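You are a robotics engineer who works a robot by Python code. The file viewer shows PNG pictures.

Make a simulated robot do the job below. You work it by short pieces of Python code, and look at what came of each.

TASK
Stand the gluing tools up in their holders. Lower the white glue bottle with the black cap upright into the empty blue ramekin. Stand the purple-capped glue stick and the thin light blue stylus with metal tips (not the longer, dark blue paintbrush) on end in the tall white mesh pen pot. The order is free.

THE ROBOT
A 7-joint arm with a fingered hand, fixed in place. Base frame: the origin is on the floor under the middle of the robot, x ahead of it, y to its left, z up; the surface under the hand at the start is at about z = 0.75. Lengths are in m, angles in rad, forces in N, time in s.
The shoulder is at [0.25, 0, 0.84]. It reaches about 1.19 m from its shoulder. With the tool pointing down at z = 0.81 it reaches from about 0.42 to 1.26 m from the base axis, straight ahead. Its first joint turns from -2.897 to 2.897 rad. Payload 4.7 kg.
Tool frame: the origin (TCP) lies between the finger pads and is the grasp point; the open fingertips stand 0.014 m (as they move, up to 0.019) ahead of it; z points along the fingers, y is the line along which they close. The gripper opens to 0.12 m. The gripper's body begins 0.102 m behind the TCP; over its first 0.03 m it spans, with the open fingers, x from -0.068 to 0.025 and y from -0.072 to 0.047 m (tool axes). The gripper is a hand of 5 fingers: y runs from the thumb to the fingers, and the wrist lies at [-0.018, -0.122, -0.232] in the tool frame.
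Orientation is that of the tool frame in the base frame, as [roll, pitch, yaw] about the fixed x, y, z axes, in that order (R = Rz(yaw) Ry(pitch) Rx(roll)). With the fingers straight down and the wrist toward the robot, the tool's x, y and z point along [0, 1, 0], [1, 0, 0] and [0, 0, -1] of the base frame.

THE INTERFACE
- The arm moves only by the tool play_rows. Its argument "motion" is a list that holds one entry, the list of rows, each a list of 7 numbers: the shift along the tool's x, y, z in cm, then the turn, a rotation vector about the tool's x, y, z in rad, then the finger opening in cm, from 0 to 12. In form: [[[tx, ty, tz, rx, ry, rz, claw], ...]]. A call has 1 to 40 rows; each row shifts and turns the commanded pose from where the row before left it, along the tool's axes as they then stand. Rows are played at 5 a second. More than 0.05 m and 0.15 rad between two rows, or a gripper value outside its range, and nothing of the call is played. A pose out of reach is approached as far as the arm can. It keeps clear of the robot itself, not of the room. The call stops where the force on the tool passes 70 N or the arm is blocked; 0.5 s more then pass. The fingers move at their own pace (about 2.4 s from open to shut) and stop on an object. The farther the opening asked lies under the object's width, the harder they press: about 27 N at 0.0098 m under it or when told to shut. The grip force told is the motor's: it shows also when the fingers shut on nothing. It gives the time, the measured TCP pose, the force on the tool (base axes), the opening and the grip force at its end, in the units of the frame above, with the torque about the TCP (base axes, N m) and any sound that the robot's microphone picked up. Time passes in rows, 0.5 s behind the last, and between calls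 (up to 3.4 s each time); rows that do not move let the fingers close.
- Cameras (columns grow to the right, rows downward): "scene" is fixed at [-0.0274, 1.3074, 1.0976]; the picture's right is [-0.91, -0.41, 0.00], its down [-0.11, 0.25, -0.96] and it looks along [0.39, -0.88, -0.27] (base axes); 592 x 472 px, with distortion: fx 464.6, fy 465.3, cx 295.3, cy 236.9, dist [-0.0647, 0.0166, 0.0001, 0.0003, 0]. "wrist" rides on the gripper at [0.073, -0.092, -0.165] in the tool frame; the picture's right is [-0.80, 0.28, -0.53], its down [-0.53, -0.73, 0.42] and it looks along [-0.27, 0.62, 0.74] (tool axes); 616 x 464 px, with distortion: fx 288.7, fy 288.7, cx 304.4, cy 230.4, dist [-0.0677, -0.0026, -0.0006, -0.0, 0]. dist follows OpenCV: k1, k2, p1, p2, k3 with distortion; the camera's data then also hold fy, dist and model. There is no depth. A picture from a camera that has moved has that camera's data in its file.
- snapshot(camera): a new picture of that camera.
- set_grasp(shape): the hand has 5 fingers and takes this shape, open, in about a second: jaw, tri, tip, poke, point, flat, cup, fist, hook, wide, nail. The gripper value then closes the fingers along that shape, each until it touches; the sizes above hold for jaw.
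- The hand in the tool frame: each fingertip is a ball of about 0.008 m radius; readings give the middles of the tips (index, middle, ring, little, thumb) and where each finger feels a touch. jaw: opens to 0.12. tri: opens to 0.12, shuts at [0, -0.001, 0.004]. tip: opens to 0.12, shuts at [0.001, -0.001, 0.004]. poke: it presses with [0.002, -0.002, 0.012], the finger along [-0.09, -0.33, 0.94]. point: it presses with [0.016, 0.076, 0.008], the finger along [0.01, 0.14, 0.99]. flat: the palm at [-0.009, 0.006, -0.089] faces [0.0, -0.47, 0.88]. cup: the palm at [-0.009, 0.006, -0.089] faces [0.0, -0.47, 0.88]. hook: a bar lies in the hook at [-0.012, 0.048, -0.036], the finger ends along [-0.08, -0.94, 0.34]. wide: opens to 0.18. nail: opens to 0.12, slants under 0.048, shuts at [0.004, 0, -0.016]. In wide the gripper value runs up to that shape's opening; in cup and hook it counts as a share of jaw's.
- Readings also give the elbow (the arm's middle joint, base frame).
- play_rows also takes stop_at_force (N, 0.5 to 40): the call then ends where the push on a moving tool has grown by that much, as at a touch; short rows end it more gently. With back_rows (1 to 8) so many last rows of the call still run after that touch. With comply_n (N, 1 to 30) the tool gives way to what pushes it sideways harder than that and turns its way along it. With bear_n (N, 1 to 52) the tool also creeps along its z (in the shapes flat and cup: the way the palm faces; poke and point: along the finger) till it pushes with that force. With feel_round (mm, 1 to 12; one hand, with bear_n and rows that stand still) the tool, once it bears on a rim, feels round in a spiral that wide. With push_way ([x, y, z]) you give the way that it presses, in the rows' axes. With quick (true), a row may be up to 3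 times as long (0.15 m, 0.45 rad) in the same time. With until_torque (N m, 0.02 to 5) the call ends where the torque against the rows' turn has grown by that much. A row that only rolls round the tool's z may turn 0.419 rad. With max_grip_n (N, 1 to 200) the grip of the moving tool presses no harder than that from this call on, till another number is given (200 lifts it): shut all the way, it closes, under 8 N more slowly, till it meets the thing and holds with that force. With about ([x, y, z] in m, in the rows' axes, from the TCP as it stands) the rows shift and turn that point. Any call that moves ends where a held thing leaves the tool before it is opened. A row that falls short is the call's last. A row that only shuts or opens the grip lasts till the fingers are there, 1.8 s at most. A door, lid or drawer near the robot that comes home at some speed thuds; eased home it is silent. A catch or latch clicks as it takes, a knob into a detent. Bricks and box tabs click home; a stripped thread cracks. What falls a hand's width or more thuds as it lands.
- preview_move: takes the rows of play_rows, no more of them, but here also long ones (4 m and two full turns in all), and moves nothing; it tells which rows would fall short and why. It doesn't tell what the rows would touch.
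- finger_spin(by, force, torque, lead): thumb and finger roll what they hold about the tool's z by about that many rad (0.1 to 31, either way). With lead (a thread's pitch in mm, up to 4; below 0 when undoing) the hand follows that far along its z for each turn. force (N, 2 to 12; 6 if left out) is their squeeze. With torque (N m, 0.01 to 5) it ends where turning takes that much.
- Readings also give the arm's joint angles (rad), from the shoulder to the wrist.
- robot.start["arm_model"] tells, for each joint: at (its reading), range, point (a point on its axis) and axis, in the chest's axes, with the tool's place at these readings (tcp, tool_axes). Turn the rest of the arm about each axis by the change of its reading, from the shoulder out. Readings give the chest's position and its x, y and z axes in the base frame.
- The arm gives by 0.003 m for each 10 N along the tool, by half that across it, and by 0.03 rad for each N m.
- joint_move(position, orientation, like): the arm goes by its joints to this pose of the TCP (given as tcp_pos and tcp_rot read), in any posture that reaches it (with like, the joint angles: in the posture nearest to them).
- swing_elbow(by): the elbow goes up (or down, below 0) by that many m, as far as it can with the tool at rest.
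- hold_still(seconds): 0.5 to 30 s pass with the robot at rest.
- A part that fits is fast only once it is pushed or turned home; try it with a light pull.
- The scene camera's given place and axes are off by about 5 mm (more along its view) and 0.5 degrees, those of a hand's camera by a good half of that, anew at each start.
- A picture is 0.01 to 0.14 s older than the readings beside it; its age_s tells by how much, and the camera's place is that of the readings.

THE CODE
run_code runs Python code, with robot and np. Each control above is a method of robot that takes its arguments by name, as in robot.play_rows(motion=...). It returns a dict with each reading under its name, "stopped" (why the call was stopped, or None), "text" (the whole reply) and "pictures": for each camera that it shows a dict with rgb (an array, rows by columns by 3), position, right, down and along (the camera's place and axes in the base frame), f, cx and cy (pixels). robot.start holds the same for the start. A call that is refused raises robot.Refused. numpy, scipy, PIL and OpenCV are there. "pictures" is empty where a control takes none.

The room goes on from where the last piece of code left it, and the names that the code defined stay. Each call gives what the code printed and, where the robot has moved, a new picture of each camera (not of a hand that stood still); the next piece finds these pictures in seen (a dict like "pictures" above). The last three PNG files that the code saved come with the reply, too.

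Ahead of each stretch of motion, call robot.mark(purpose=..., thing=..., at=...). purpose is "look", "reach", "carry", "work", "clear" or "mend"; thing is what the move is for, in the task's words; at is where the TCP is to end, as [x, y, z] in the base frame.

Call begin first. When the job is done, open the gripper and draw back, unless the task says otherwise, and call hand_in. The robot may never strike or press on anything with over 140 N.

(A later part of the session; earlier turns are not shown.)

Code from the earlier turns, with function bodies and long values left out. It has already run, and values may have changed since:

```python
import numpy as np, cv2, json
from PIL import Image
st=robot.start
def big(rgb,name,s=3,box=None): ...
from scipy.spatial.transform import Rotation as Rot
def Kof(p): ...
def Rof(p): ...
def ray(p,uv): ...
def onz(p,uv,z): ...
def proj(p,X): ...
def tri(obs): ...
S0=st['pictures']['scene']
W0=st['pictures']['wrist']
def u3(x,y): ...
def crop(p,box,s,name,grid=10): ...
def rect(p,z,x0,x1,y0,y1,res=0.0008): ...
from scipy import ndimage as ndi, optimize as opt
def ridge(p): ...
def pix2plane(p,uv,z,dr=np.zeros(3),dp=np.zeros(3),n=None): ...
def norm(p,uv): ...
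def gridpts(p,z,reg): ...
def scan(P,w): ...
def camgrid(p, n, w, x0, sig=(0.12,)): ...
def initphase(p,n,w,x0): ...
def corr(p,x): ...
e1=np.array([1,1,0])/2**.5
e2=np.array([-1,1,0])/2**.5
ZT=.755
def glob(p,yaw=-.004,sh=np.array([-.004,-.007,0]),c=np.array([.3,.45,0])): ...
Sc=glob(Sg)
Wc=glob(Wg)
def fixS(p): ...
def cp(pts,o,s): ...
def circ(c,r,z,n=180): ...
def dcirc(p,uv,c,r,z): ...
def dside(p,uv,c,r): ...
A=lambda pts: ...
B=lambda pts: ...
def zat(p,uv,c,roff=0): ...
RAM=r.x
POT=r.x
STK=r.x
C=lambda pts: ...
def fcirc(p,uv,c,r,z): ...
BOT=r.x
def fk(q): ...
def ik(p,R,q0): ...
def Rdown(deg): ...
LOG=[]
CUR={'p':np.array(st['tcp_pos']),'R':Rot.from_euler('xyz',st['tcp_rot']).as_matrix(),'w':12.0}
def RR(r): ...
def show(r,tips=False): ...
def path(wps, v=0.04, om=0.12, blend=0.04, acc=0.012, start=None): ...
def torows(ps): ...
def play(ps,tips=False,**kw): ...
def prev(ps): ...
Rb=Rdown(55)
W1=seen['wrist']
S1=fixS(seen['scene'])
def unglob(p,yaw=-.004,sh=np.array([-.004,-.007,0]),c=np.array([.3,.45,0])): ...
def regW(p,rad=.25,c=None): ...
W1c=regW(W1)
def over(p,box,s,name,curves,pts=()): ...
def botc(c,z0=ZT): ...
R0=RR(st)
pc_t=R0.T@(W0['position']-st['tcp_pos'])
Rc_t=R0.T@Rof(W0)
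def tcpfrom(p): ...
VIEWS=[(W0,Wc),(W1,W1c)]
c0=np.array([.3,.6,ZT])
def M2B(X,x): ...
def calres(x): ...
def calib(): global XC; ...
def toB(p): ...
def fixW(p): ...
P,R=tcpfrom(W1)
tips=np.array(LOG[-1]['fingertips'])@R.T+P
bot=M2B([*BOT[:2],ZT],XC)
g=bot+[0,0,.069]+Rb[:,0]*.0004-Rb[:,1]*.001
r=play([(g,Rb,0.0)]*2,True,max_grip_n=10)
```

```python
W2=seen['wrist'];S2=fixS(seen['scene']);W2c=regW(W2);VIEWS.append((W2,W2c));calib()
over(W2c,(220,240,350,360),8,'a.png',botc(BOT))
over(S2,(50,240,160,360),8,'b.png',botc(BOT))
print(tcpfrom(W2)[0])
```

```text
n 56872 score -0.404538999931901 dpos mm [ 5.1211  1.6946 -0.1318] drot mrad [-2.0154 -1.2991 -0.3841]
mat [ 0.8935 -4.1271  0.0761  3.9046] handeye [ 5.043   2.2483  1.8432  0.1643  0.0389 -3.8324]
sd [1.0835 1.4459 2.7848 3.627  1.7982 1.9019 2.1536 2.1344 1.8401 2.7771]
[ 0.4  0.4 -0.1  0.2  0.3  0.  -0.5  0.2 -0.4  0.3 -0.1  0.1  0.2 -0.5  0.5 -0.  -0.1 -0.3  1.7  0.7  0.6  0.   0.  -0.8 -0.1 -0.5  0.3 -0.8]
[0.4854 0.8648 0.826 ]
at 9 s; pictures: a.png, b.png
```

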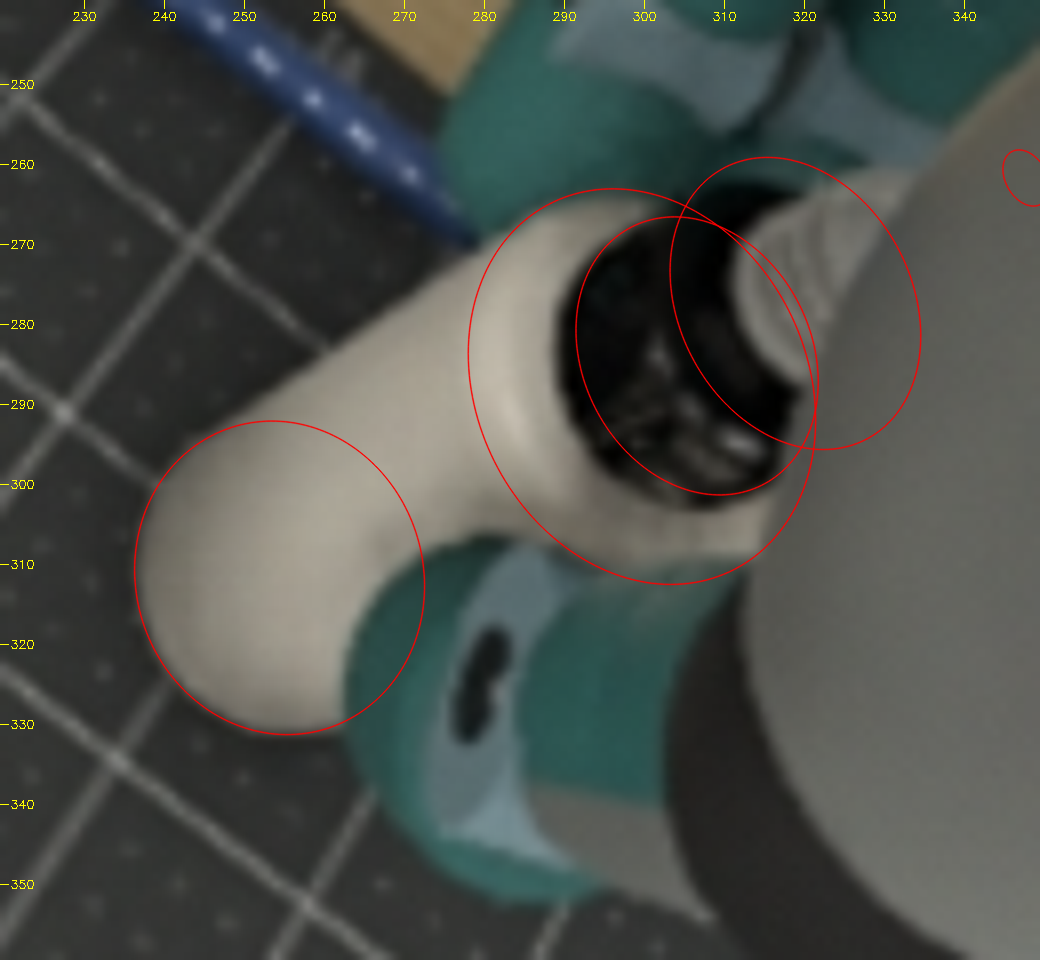

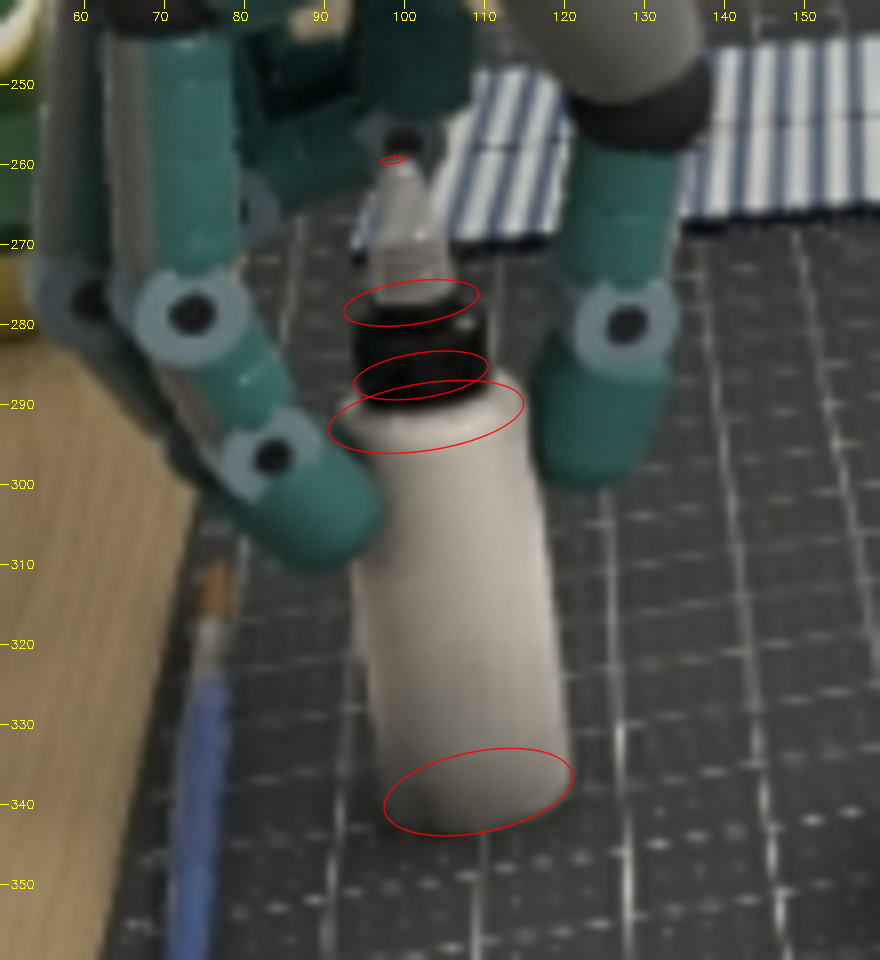

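```python
bot=M2B([*BOT[:2],ZT],XC);ram=M2B([RAM[0]-.0005,RAM[1]+.001,ZT],XC)
d=ram-bot;g2=g+d
robot.mark(purpose='carry',thing='white glue bottle into the blue ramekin',at=(g2+[0,0,.005]).tolist())
r=play(path([(g+[0,0,.08],Rb,0),(g2+[0,0,.08],Rb,0),(g2+[0,0,.013],Rb,0)],v=.03,acc=.008,blend=.035),True)
r=play([(g2+[0,0,.013-.0015*i],Rb,0.) for i in range(1,11)],True,stop_at_force=2.0)
```

```text
t 12.5 stopped None pos [0.338, 0.825, 0.8404] rot [3.137, -0.005, 2.529] F [0.3, -1.3, 6.0] w 0.0219 grip 9.9 q [-1.524, 0.447, 0.305, 1.236, -0.552, 0.66, 0.922]
  err mm [-0.542   0.6718  3.4846] deg [ 0.3799  0.0834 -0.0996]
   fingertips: [[0.0113, 0.0175, 0.0051], [-0.0101, 0.0177, 0.0041], [-0.0306, -0.0052, -0.0777], [-0.0438, -0.0061, -0.0841], [-0.0001, -0.0214, 0.0034]]
   touch: [[0.0083, 0.0116, 0.0042], [-0.0074, 0.0121, 0.0029], -, -, [-0.0004, -0.0163, 0.0038]]
t 13.6 stopped stopped in row 3: the force on the tool changed by as much as was asked; the commanded pose now lies on the row's line, as far along as the tool got pos [0.3377, 0.8247, 0.8407] rot [3.137, -0.005, 2.529] F [0.1, -1.7, 1.9] w 0.022 grip 9.9 q [-1.524, 0.443, 0.305, 1.237, -0.553, 0.658, 0.923]
  err mm [-0.842   0.3718 18.7846] deg [ 0.3799  0.0834 -0.0996]
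   fingertips: [[0.0113, 0.0175, 0.0051], [-0.0101, 0.0177, 0.0041], [-0.0306, -0.0052, -0.0777], [-0.0438, -0.0061, -0.0841], [-0.0001, -0.0214, 0.0034]]
   touch: [[0.0074, 0.012, 0.0047], [-0.0072, 0.0118, 0.0032], -, -, [0.0006, -0.0159, 0.0035]]
   stopped in row 3: the force on the tool changed by as much as was asked; the commanded pose now lies on the row's line, as far along as the tool got
at 14 s; pictures: scene, wrist
```

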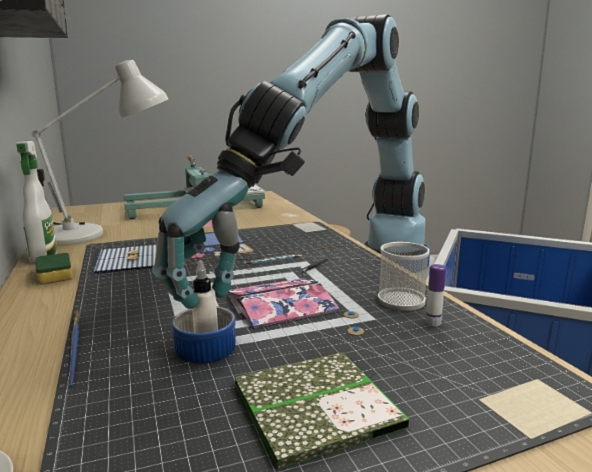

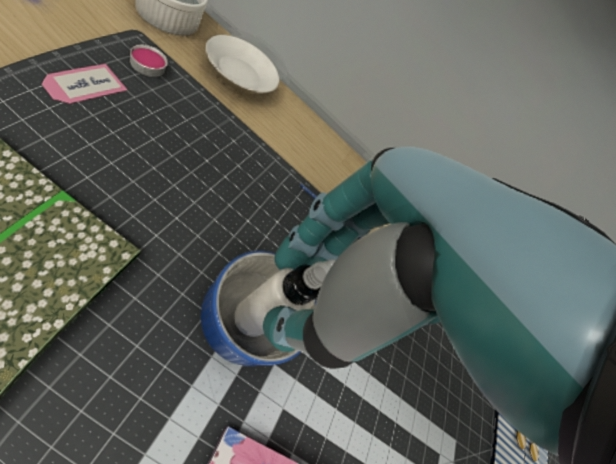

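```python
W3=seen['wrist'];S3=fixS(seen['scene']);W3c=regW(W3);VIEWS.append((W3,W3c));calib()
a=crop(W2,(190,240,350,380),6,'a.png');b=crop(W3,(190,240,350,380),6,'a.png')
Image.fromarray(np.hstack([a,b])).save('a.png')
c3=np.array([RAM[0]-.0005,RAM[1]+.001])
over(W3c,(190,240,350,380),7,'c.png',botc(c3,ZT+.006)+[circ(c3,.0435,RAM[4])])
over(S3,(150,230,260,370),8,'b.png',botc(c3,ZT+.006))
```

```text
n 59567 score -0.3965954056713615 dpos mm [5.5373 1.4744 0.3854] drot mrad [-2.583  -3.0676 -0.5909]
mat [ 0.6625 -4.4173  0.0633  3.1593] handeye [ 5.2188  2.6286  1.7165 -0.1719  0.6474 -3.5908]
sd [0.9723 1.3478 2.7777 3.1573 1.7709 1.743  2.1286 1.8743 1.6187 2.4429]
[ 0.4  0.4 -0.1 -0.   0.2  0.1 -0.4  0.1 -0.3  0.3 -0.3  0.1  0.3 -0.6  0.5 -0.1 -0.3 -0.2 -0.4  0.2 -0.1  0.2  0.6 -0.1  1.7  0.9  0.6 -0.   0.1
 -0.7 -0.1 -0.5  0.3 -0.7]
at 14 s; pictures: a.png, c.png, b.png
```

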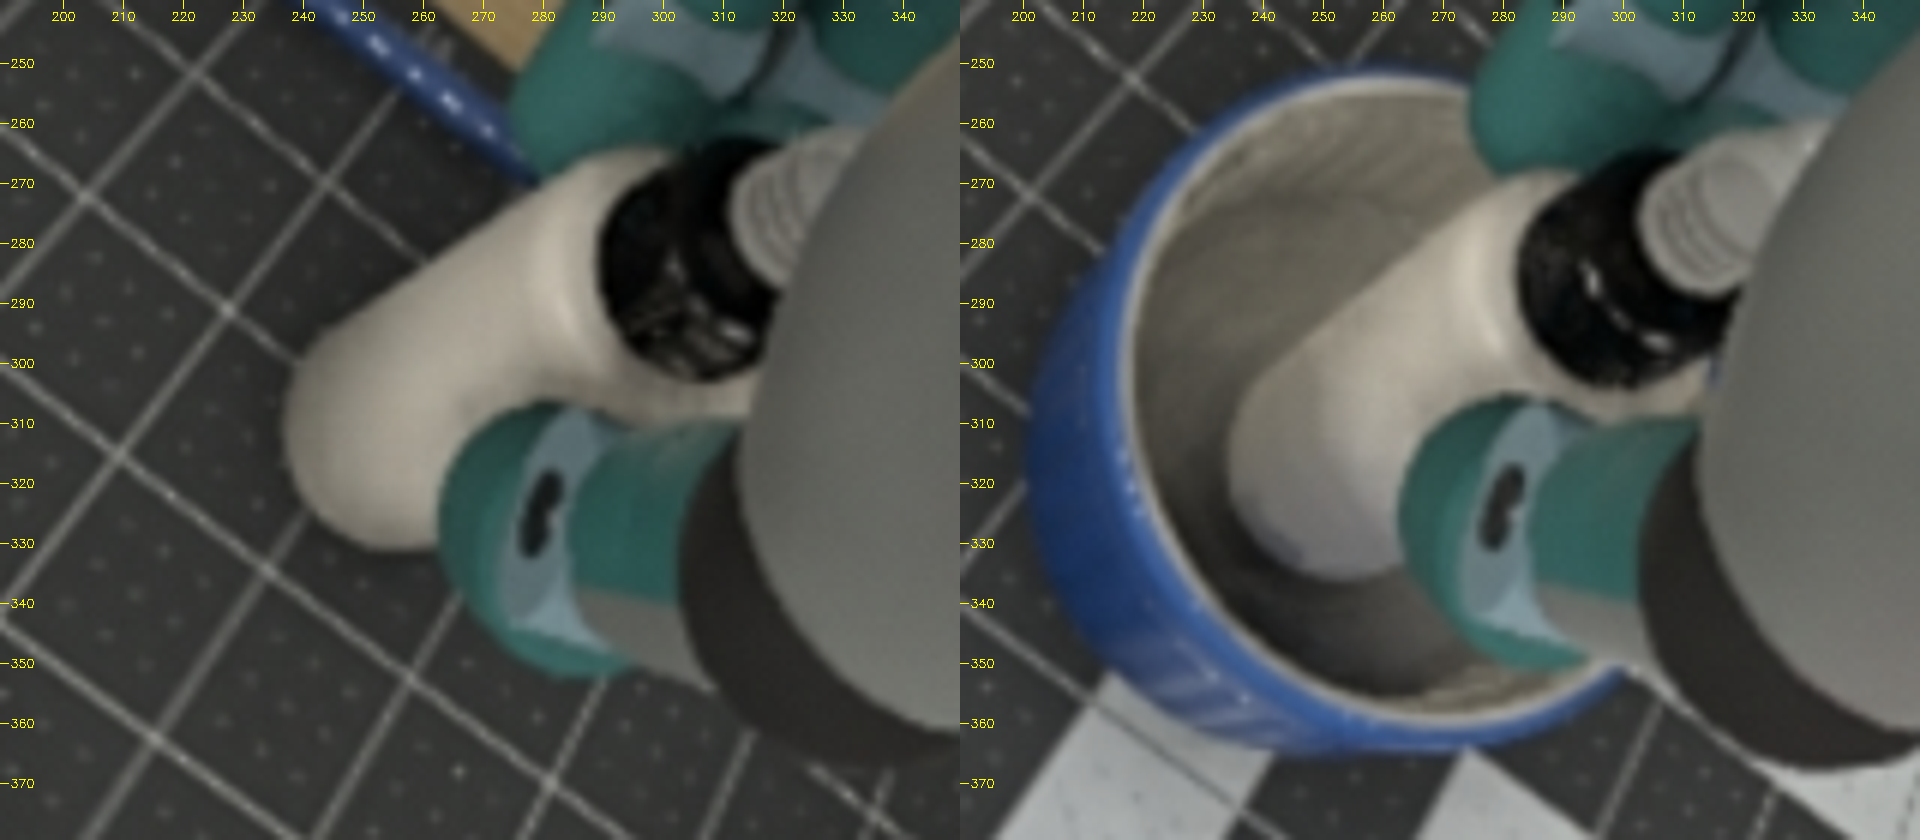

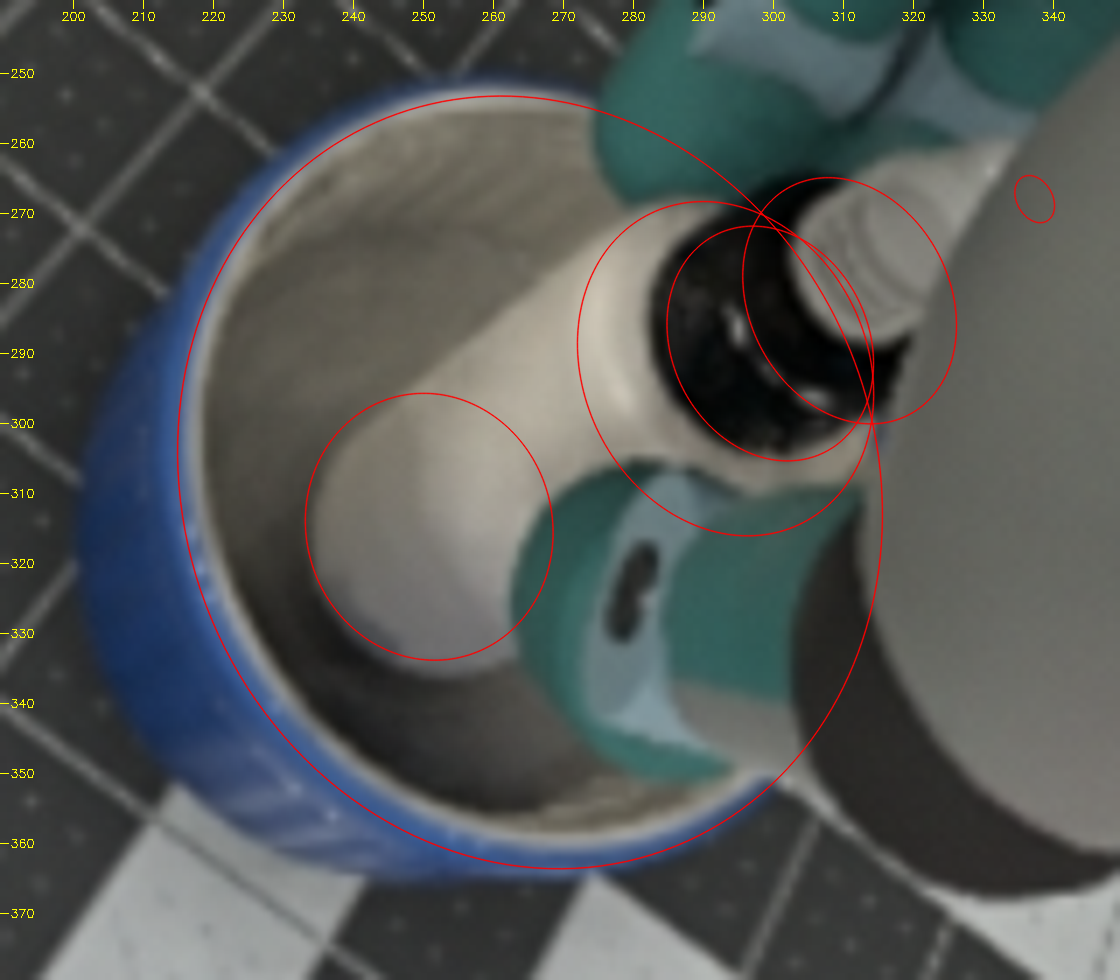

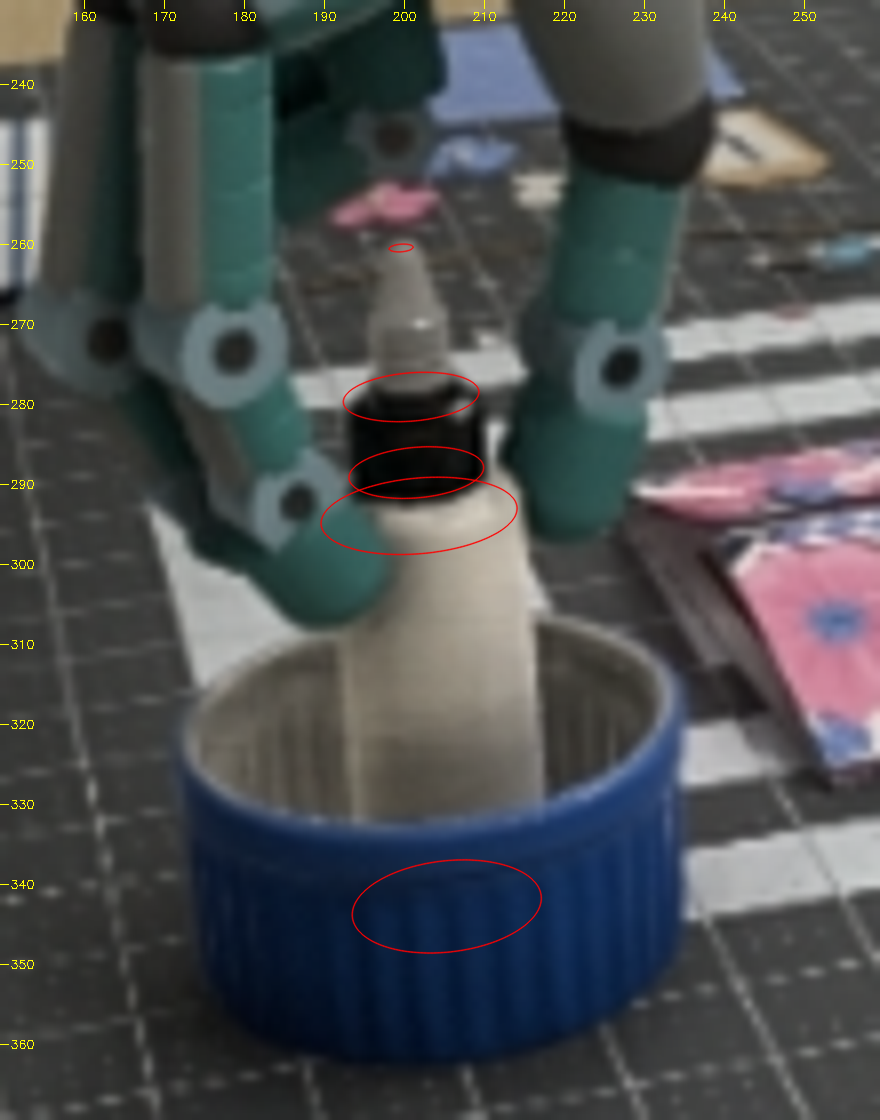

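```python
stk=M2B([*STK[:2],ZT],XC);pot=M2B([*POT[:2],ZT],XC);print(stk,pot)
p0=CUR['p'].copy()
robot.mark(purpose='clear',thing='white glue bottle',at=[float(p0[0]),float(p0[1]),.925])
r=play([(p0,CUR['R'],5.2)],True)
Rs=Rdown(60)
robot.mark(purpose='reach',thing='purple-capped glue stick',at=(stk+[0,0,.088]).tolist())
ps=path([([p0[0],p0[1],.945],Rb,5.6),([stk[0]+.03,stk[1]+.02,.94],Rs,5.0),([stk[0],stk[1],.893],Rs,4.6)],v=.035,acc=.008,blend=.04)
for p,R,w in ps: print(p,round(w,2))
r=play(ps,True)
```

```text
[0.0529 0.6123 0.7551] [0.1191 0.5434 0.7551]
t 15.5 stopped None pos [0.3378, 0.8261, 0.8402] rot [3.137, -0.005, 2.529] F [-0.2, 0.5, 0.0] w 0.0519 grip 0.1 q [-1.525, 0.445, 0.307, 1.239, -0.555, 0.658, 0.925]
  err mm [ 0.1  1.4 -0.5] deg [0. 0. 0.]
   mean force: [0.16, -0.01, 0.76]
   fingertips: [[0.0111, 0.0354, 0.0049], [-0.0102, 0.0341, 0.0041], [-0.0305, -0.0091, -0.066], [-0.043, -0.0096, -0.0738], [0.0007, -0.0356, 0.0035]]
[0.3377 0.8247 0.8446] 5.21
[0.3377 0.8247 0.8558] 5.26
[0.3377 0.8247 0.8744] 5.33
[0.3377 0.8247 0.9002] 5.43
[0.336  0.8234 0.9302] 5.54
[0.3206 0.8118 0.9439] 5.56
[0.2946 0.7922 0.9442] 5.5
[0.2681 0.7721 0.9436] 5.44
[0.2415 0.7521 0.9431] 5.37
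[0.215  0.732  0.9426] 5.31
[0.1884 0.712  0.9421] 5.25
[0.1619 0.6919 0.9416] 5.19
[0.1353 0.6719 0.941 ] 5.12
[0.1088 0.6518 0.9405] 5.06
[0.085  0.6341 0.9349] 4.97
[0.07   0.6237 0.9195] 4.83
[0.0606 0.6174 0.905 ] 4.7
[0.0549 0.6136 0.8961] 4.63
[0.0529 0.6123 0.893 ] 4.6
t 19.8 stopped None pos [0.0532, 0.6107, 0.892] rot [-3.136, 0.004, 2.62] F [0.6, 0.3, 0.0] w 0.0469 grip 0.0 q [-2.023, 0.026, 0.417, 1.602, -0.724, 0.846, 1.396]
  err mm [ 0.3173 -1.564  -1.    ] deg [-0.3921 -0.0387  0.1143]
   fingertips: [[0.0111, 0.0314, 0.0053], [-0.0107, 0.0316, 0.004], [-0.0294, -0.0085, -0.0661], [-0.0434, -0.0098, -0.0724], [-0.0001, -0.0338, 0.0034]]
at 20 s; pictures: scene, wrist
```

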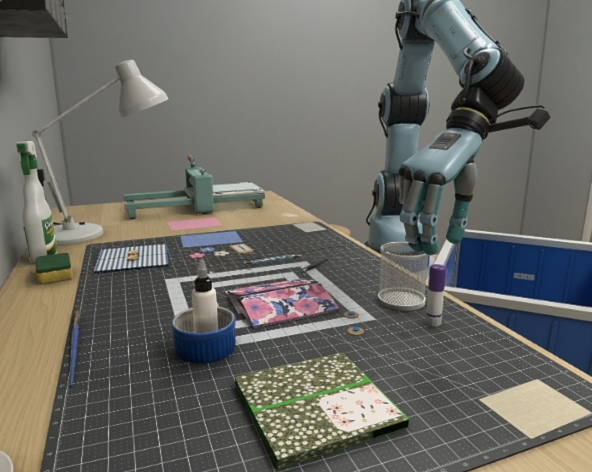

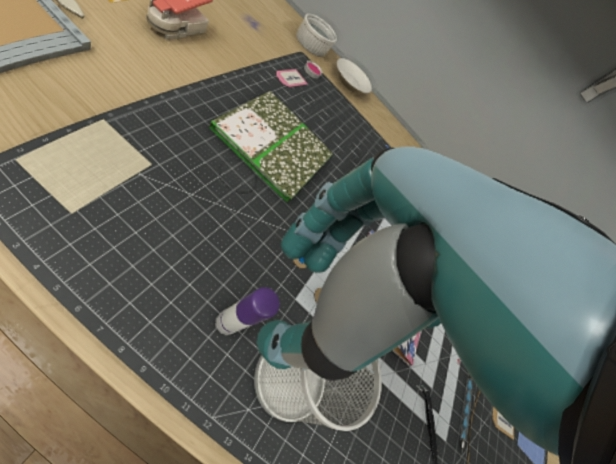

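```python
W4=seen['wrist'];S4=fixS(seen['scene']);W4c=regW(W4);VIEWS.append((W4,W4c));calib()
def stkc(c,z0=ZT): return [circ(c,.0115,z0+.001),circ(c,.012,z0+.059),circ(c,.012,z0+.092),circ(c,.009,z0+.096)]
def potc(c): return [circ(c,POT[2],ZT),circ(c,POT[2],POT[3]),circ(c,POT[2]-.003,POT[3])]
over(W4c,(200,270,300,350),11,'a.png',stkc(STK))
over(W4c,(240,330,400,445),8,'b.png',potc(POT))
r=LOG[-1];tips=np.array(r['fingertips'])@RR(r).T+r['tcp_pos']
over(toB(S4),(370,170,490,330),7,'c.png',[],tips)
```

```text
n 35816 score -0.40415334749389853 dpos mm [ 4.5764  3.0516 -0.0844] drot mrad [-2.6257 -1.8426 -0.4993]
mat [ 0.6852 -4.2935  0.1298  3.3884] handeye [ 5.1295  2.526   1.7304 -0.1205  0.4856 -3.8581]
sd [0.9102 1.0217 2.7728 1.727  1.691  1.4592 2.1229 1.2456 1.1294 1.5162]
[ 0.4  0.4 -0.2 -0.   0.3  0.1 -0.4  0.1 -0.4  0.2 -0.3  0.2  0.3 -0.7  0.4 -0.1 -0.2 -0.2 -0.4  0.2 -0.2  0.1  0.6 -0.1  0.1  0.1  0.4  0.2 -0.1
 -0.1  1.7  0.8  0.6 -0.   0.1 -0.8 -0.1 -0.5  0.3 -0.7]
at 20 s; pictures: a.png, b.png, c.png
```

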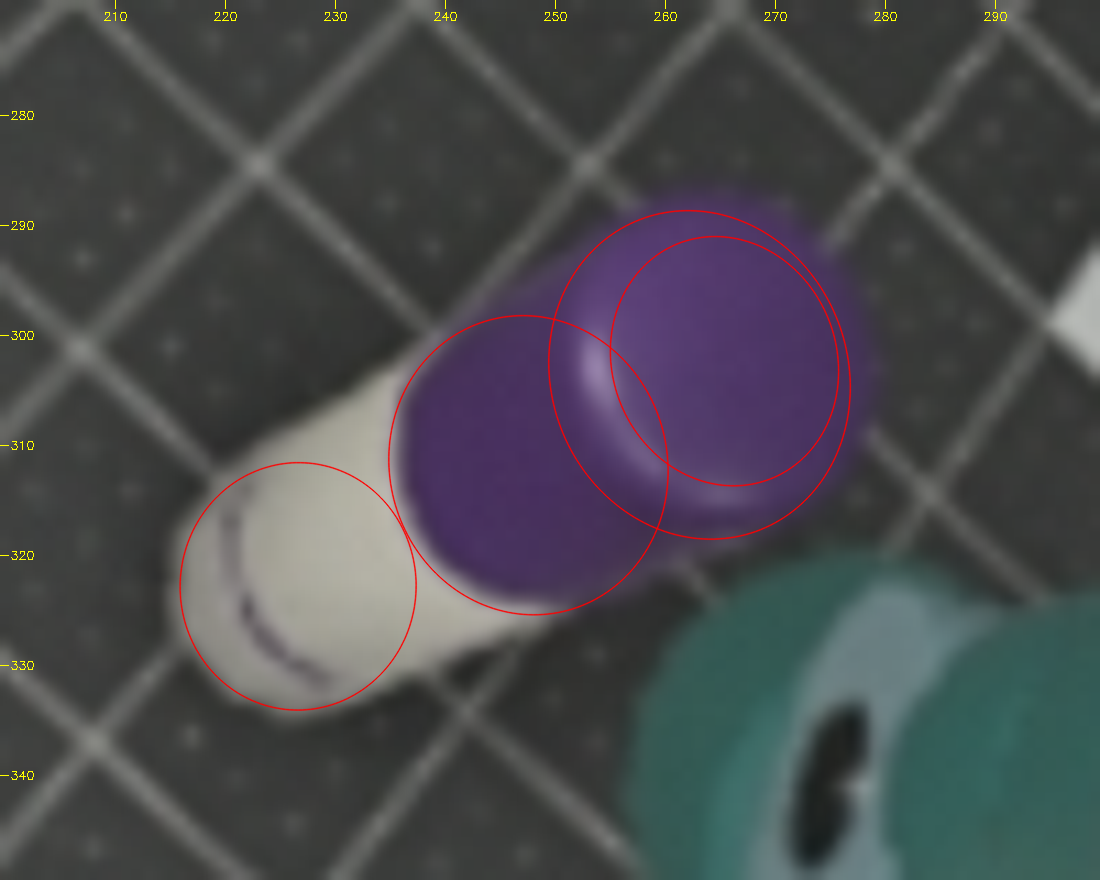

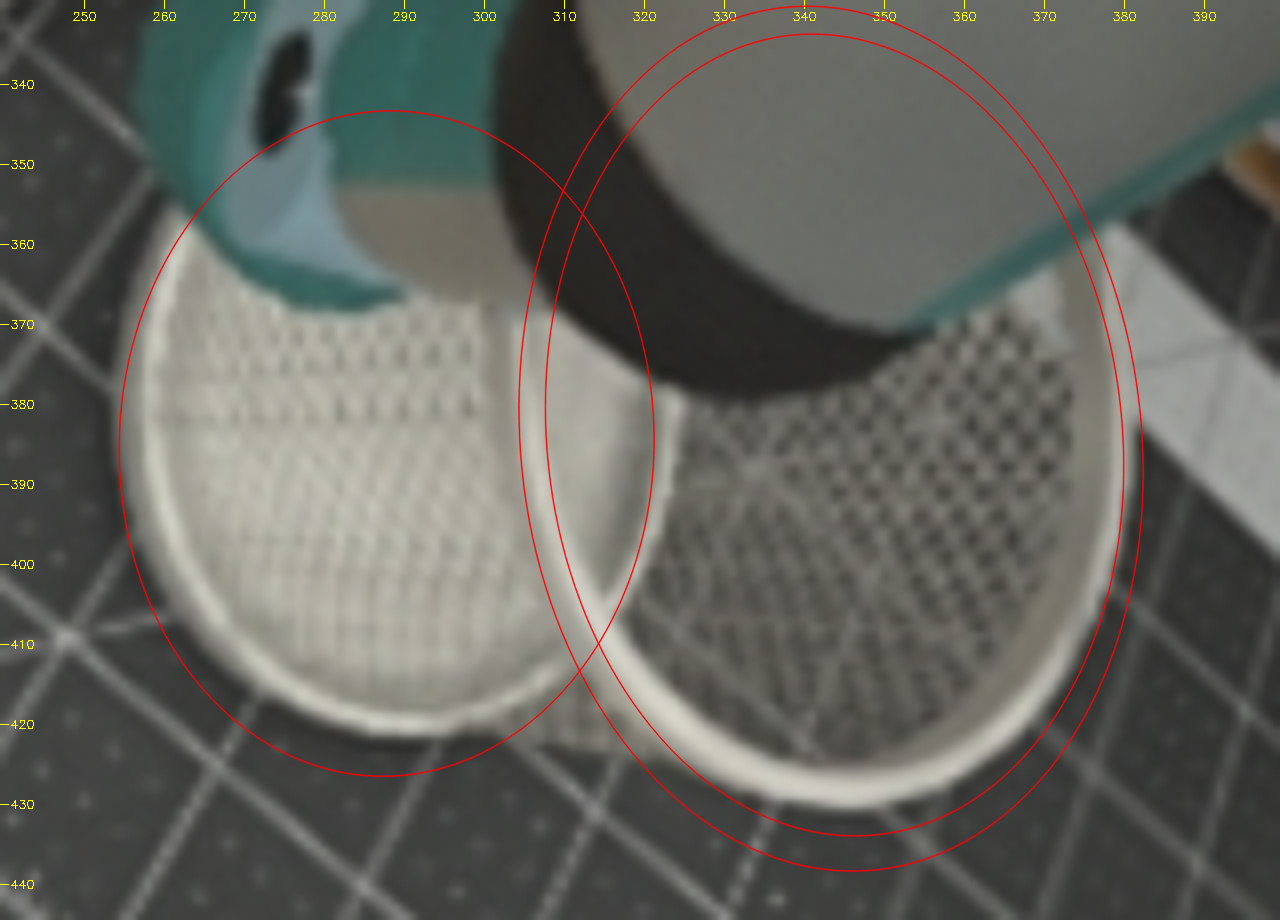

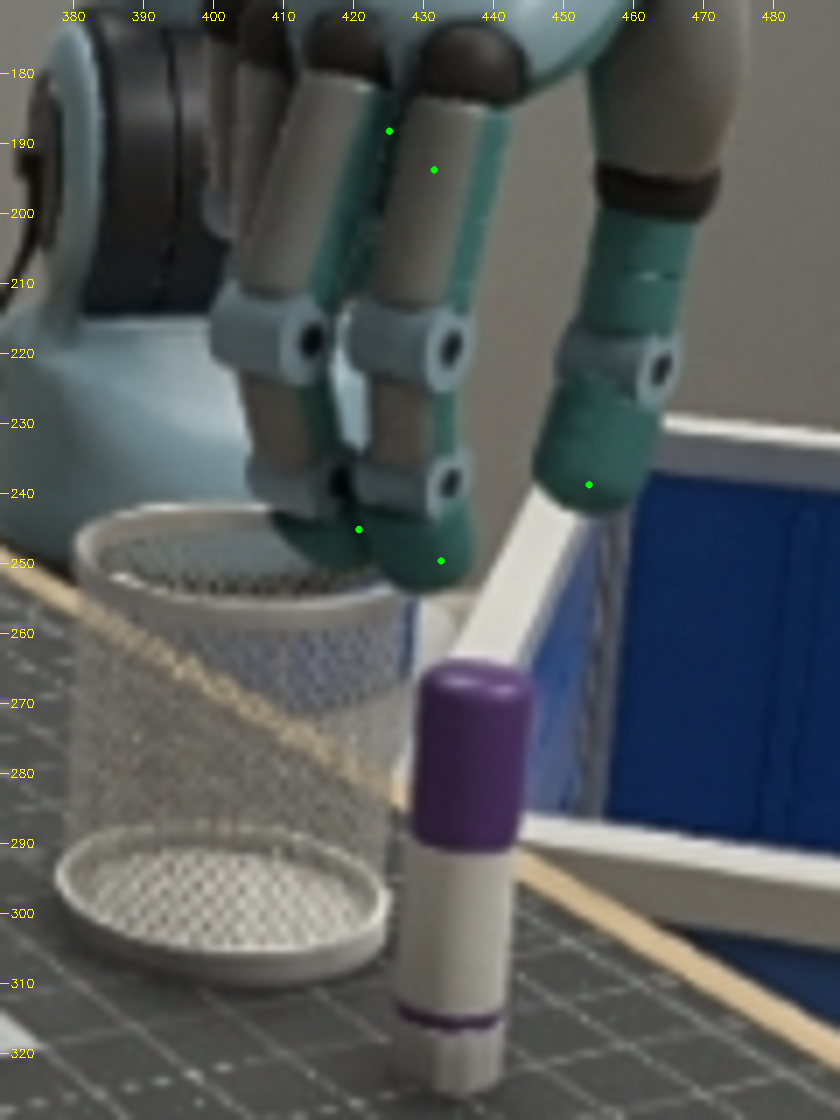

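```python
D=lambda pts:cp(pts,(240,330),8);E=lambda pts:cp(pts,(200,270),11)
def fpx(p,uv,c,r,z):
    out=[]
    for q in uv:
        X=onz(p,q,z);dv=X[:2]-c;Y=np.r_[c+dv/np.linalg.norm(dv)*r,z];t=np.array([-dv[1],dv[0],0])/np.linalg.norm(dv)
        a,b=proj(p,[Y,Y+t*.001]);tt=(b-a)/np.linalg.norm(b-a);out.append((q-a)@np.array([tt[1],-tt[0]]))
    return np.array(out)
r=opt.least_squares(lambda x:np.r_[fpx(Sc,B([(520,856),(400,845),(300,805),(650,828)]),x[:2],x[2],ZT+.001),dside(Sc,B([(229,705),(709,745),(256,240),(745,262)]),x[:2],x[2]),fpx(Sc,B([(480,163),(350,180),(640,188),(520,318),(380,298),(660,308)]),x[:2],x[2],x[3]),
 fpx(W4c,D([(850,810),(720,772),(1000,747),(1098,600),(1126,470),(1102,270)]),x[:2],x[2],x[3]-.001),fpx(W4c,D([(415,738),(280,700),(560,682),(685,420)]),x[:2],x[2],ZT+.006),fpx(W4c,D([(112,440),(140,290)]),x[:2],x[2],ZT+.001)],POT);print('pot',r.x,r.fun.round(1));POT=r.x
print('inner',[np.linalg.norm(onz(W4c,q,POT[3])[:2]-POT[:2]) for q in D([(850,770),(740,735),(620,610),(545,420)])])
r=opt.least_squares(lambda x:np.r_[dside(Sc,B([(750,440),(912,450),(738,640),(893,650)]),x[:2],x[2]),dside(W4c,E([(450,312),(600,225),(620,590),(740,548)]),x[:2],x[2]),fpx(W4c,E([(168,580),(205,675)]),x[:2],x[2]-.0007,ZT+.001),fpx(W4c,E([(880,350),(830,235)]),x[:2],x[2]-.001,x[3])],[*STK,ZT+.094]);print('stick',r.x,r.fun.round(1));STK2=r.x
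print('top from scene',zat(Sc,B([(830,418)])[0],STK2[:2])-ZT)
over(W4c,(240,330,400,445),8,'b.png',potc(POT))
print(M2B([*STK2[:2],ZT],XC),M2B([*POT[:2],ZT],XC))
```

```text
pot [0.1181 0.553  0.041  0.852 ] [ 0.2  0.3  1.2  0.6  0.   0.8 -0.3  0.4 -0.9  0.2 -0.7  0.   0.3  0.1  0.5  0.8  0.6  0.2  0.1  0.6 -0.2  0.1 -0.9 -2.1 -1.1  0.2]
inner [np.float64(0.03710189029142285), np.float64(0.03686111392072644), np.float64(0.036892060348756466), np.float64(0.03830539690098494)]
stick [0.052  0.6179 0.0128 0.8531] [-0.2 -0.8 -0.7 -0.8  1.1 -0.8 -0.6  0.9 -0.2 -0.1  0.1 -0.1]
top from scene 0.09601273010176181
[0.0526 0.6127 0.7551] [0.1189 0.5481 0.7551]
at 20 s; pictures: b.png
```

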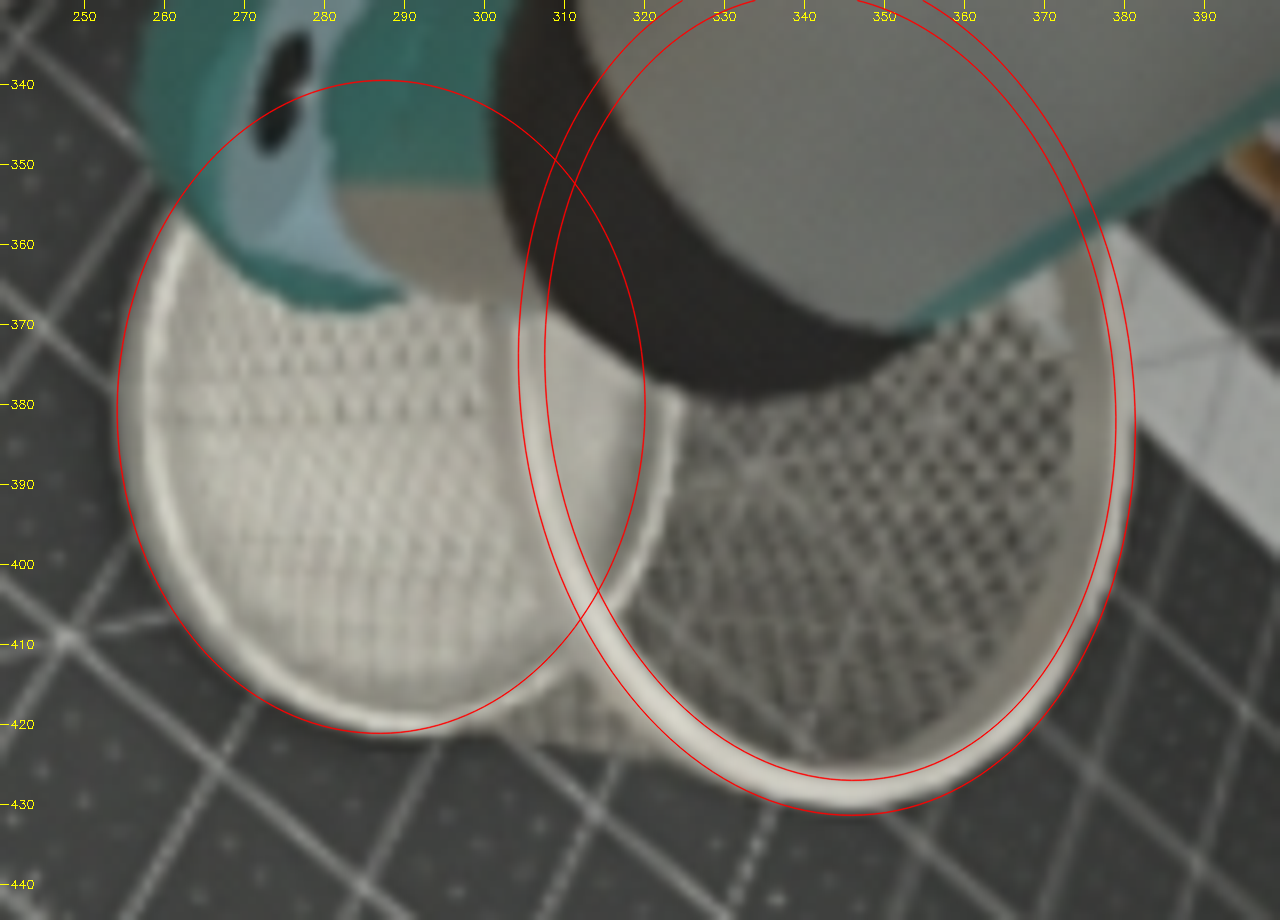

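```python
stk=M2B([*STK2[:2],ZT],XC);pot=M2B([*POT[:2],ZT],XC)
r=LOG[-1];off=np.array([0,-.0005,-.0005])
gs=stk+[0,0,.0885]+Rs[:,1]*.0015-Rs[:,0]*.0002-off
robot.mark(purpose='reach',thing='purple-capped glue stick',at=gs.tolist())
r=play(path([(gs,Rs,3.6)],v=.02,acc=.006),True)
r=play([(gs,Rs,0.0)]*2,True,max_grip_n=9)
W5=seen['wrist']
```

```text
t 21.5 stopped None pos [0.0542, 0.6136, 0.8443] rot [-3.134, 0.004, 2.618] F [-0.3, 0.5, 0.4] w 0.0369 grip 0.1 q [-2.019, 0.044, 0.475, 1.621, -0.784, 0.778, 1.482]
  err mm [ 0.659  -0.8432  0.1702] deg [-0.4913  0.019  -0.0005]
   fingertips: [[0.0096, 0.0271, 0.0052], [-0.0111, 0.0266, 0.0038], [-0.0304, -0.0086, -0.0661], [-0.0439, -0.01, -0.0738], [-0.0003, -0.0272, 0.0036]]
t 23.2 stopped None pos [0.0541, 0.6135, 0.8443] rot [-3.134, 0.004, 2.618] F [-0.3, 0.4, -0.8] w 0.0176 grip 5.9 q [-2.021, 0.044, 0.475, 1.621, -0.784, 0.778, 1.482]
  err mm [ 0.559  -0.9432  0.1702] deg [-0.4913  0.019  -0.0005]
   mean force: [0.05, 0.06, 0.09]
   fingertips: [[0.009, 0.0163, 0.0051], [-0.0105, 0.0147, 0.0051], [-0.0297, -0.0097, -0.0689], [-0.0433, -0.0098, -0.0764], [0.0007, -0.0196, 0.0031]]
   touch: [[0.0087, 0.0105, 0.0046], [-0.0068, 0.0088, 0.0049], -, -, [-0.0011, -0.0127, 0.0033]]
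at 23 s; pictures: scene, wrist
```

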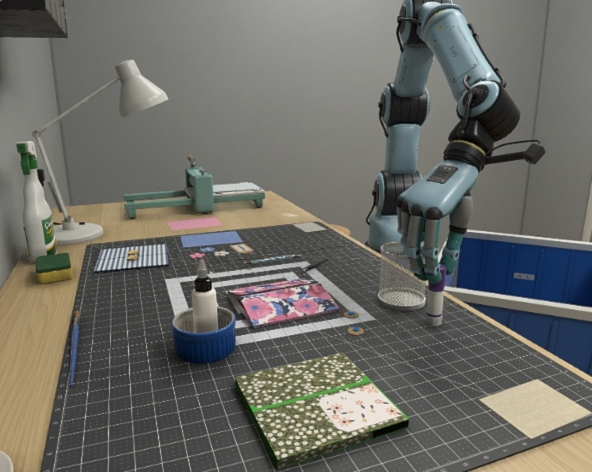

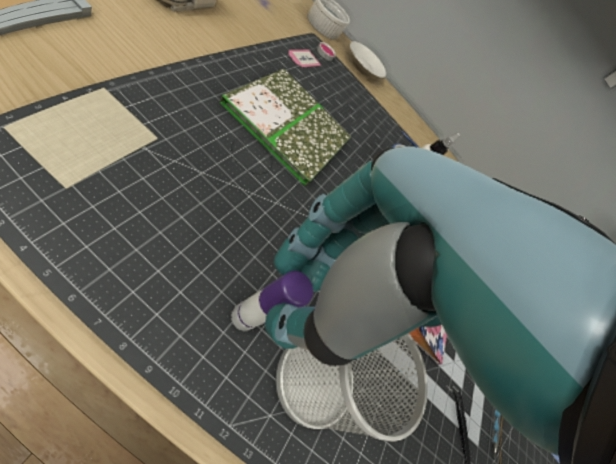

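```python
S5=seen['scene'];W5=seen['wrist']
robot.mark(purpose='carry',thing='purple-capped glue stick into the pen pot',at=(pot+[0,0,.097]).tolist())
r=play(path([(gs+[0,0,.022],Rs,0)],v=.012,acc=.005),True)
W6=robot.snapshot(camera='wrist')['pictures']['wrist'];S6=robot.snapshot(camera='scene')['pictures']['scene']
Image.fromarray(np.hstack([crop(p,(220,240,340,360),7,'a.png') for p in(W5,W6)])).save('a.png')
Image.fromarray(np.hstack([crop(p,(395,220,475,335),8,'b.png') for p in(S5,S6)])).save('b.png')
```

```text
t 24.6 stopped None pos [0.0546, 0.6139, 0.8661] rot [-3.135, 0.004, 2.622] F [-0.4, 0.3, -0.1] w 0.017 grip 6.5 q [-2.019, 0.035, 0.45, 1.609, -0.754, 0.808, 1.44]
  err mm [ 1.059  -0.5432 -0.0298] deg [-0.4417 -0.0105  0.2288]
   fingertips: [[0.0103, 0.0156, 0.0053], [-0.0101, 0.0133, 0.004], [-0.0296, -0.005, -0.0773], [-0.0438, -0.007, -0.0843], [0.0003, -0.0207, 0.0034]]
   touch: [[0.0084, 0.0086, 0.0045], [-0.0069, 0.0074, 0.0038], -, -, [-0.0007, -0.013, 0.0029]]
at 25 s; pictures: scene, wrist, a.png, b.png
```

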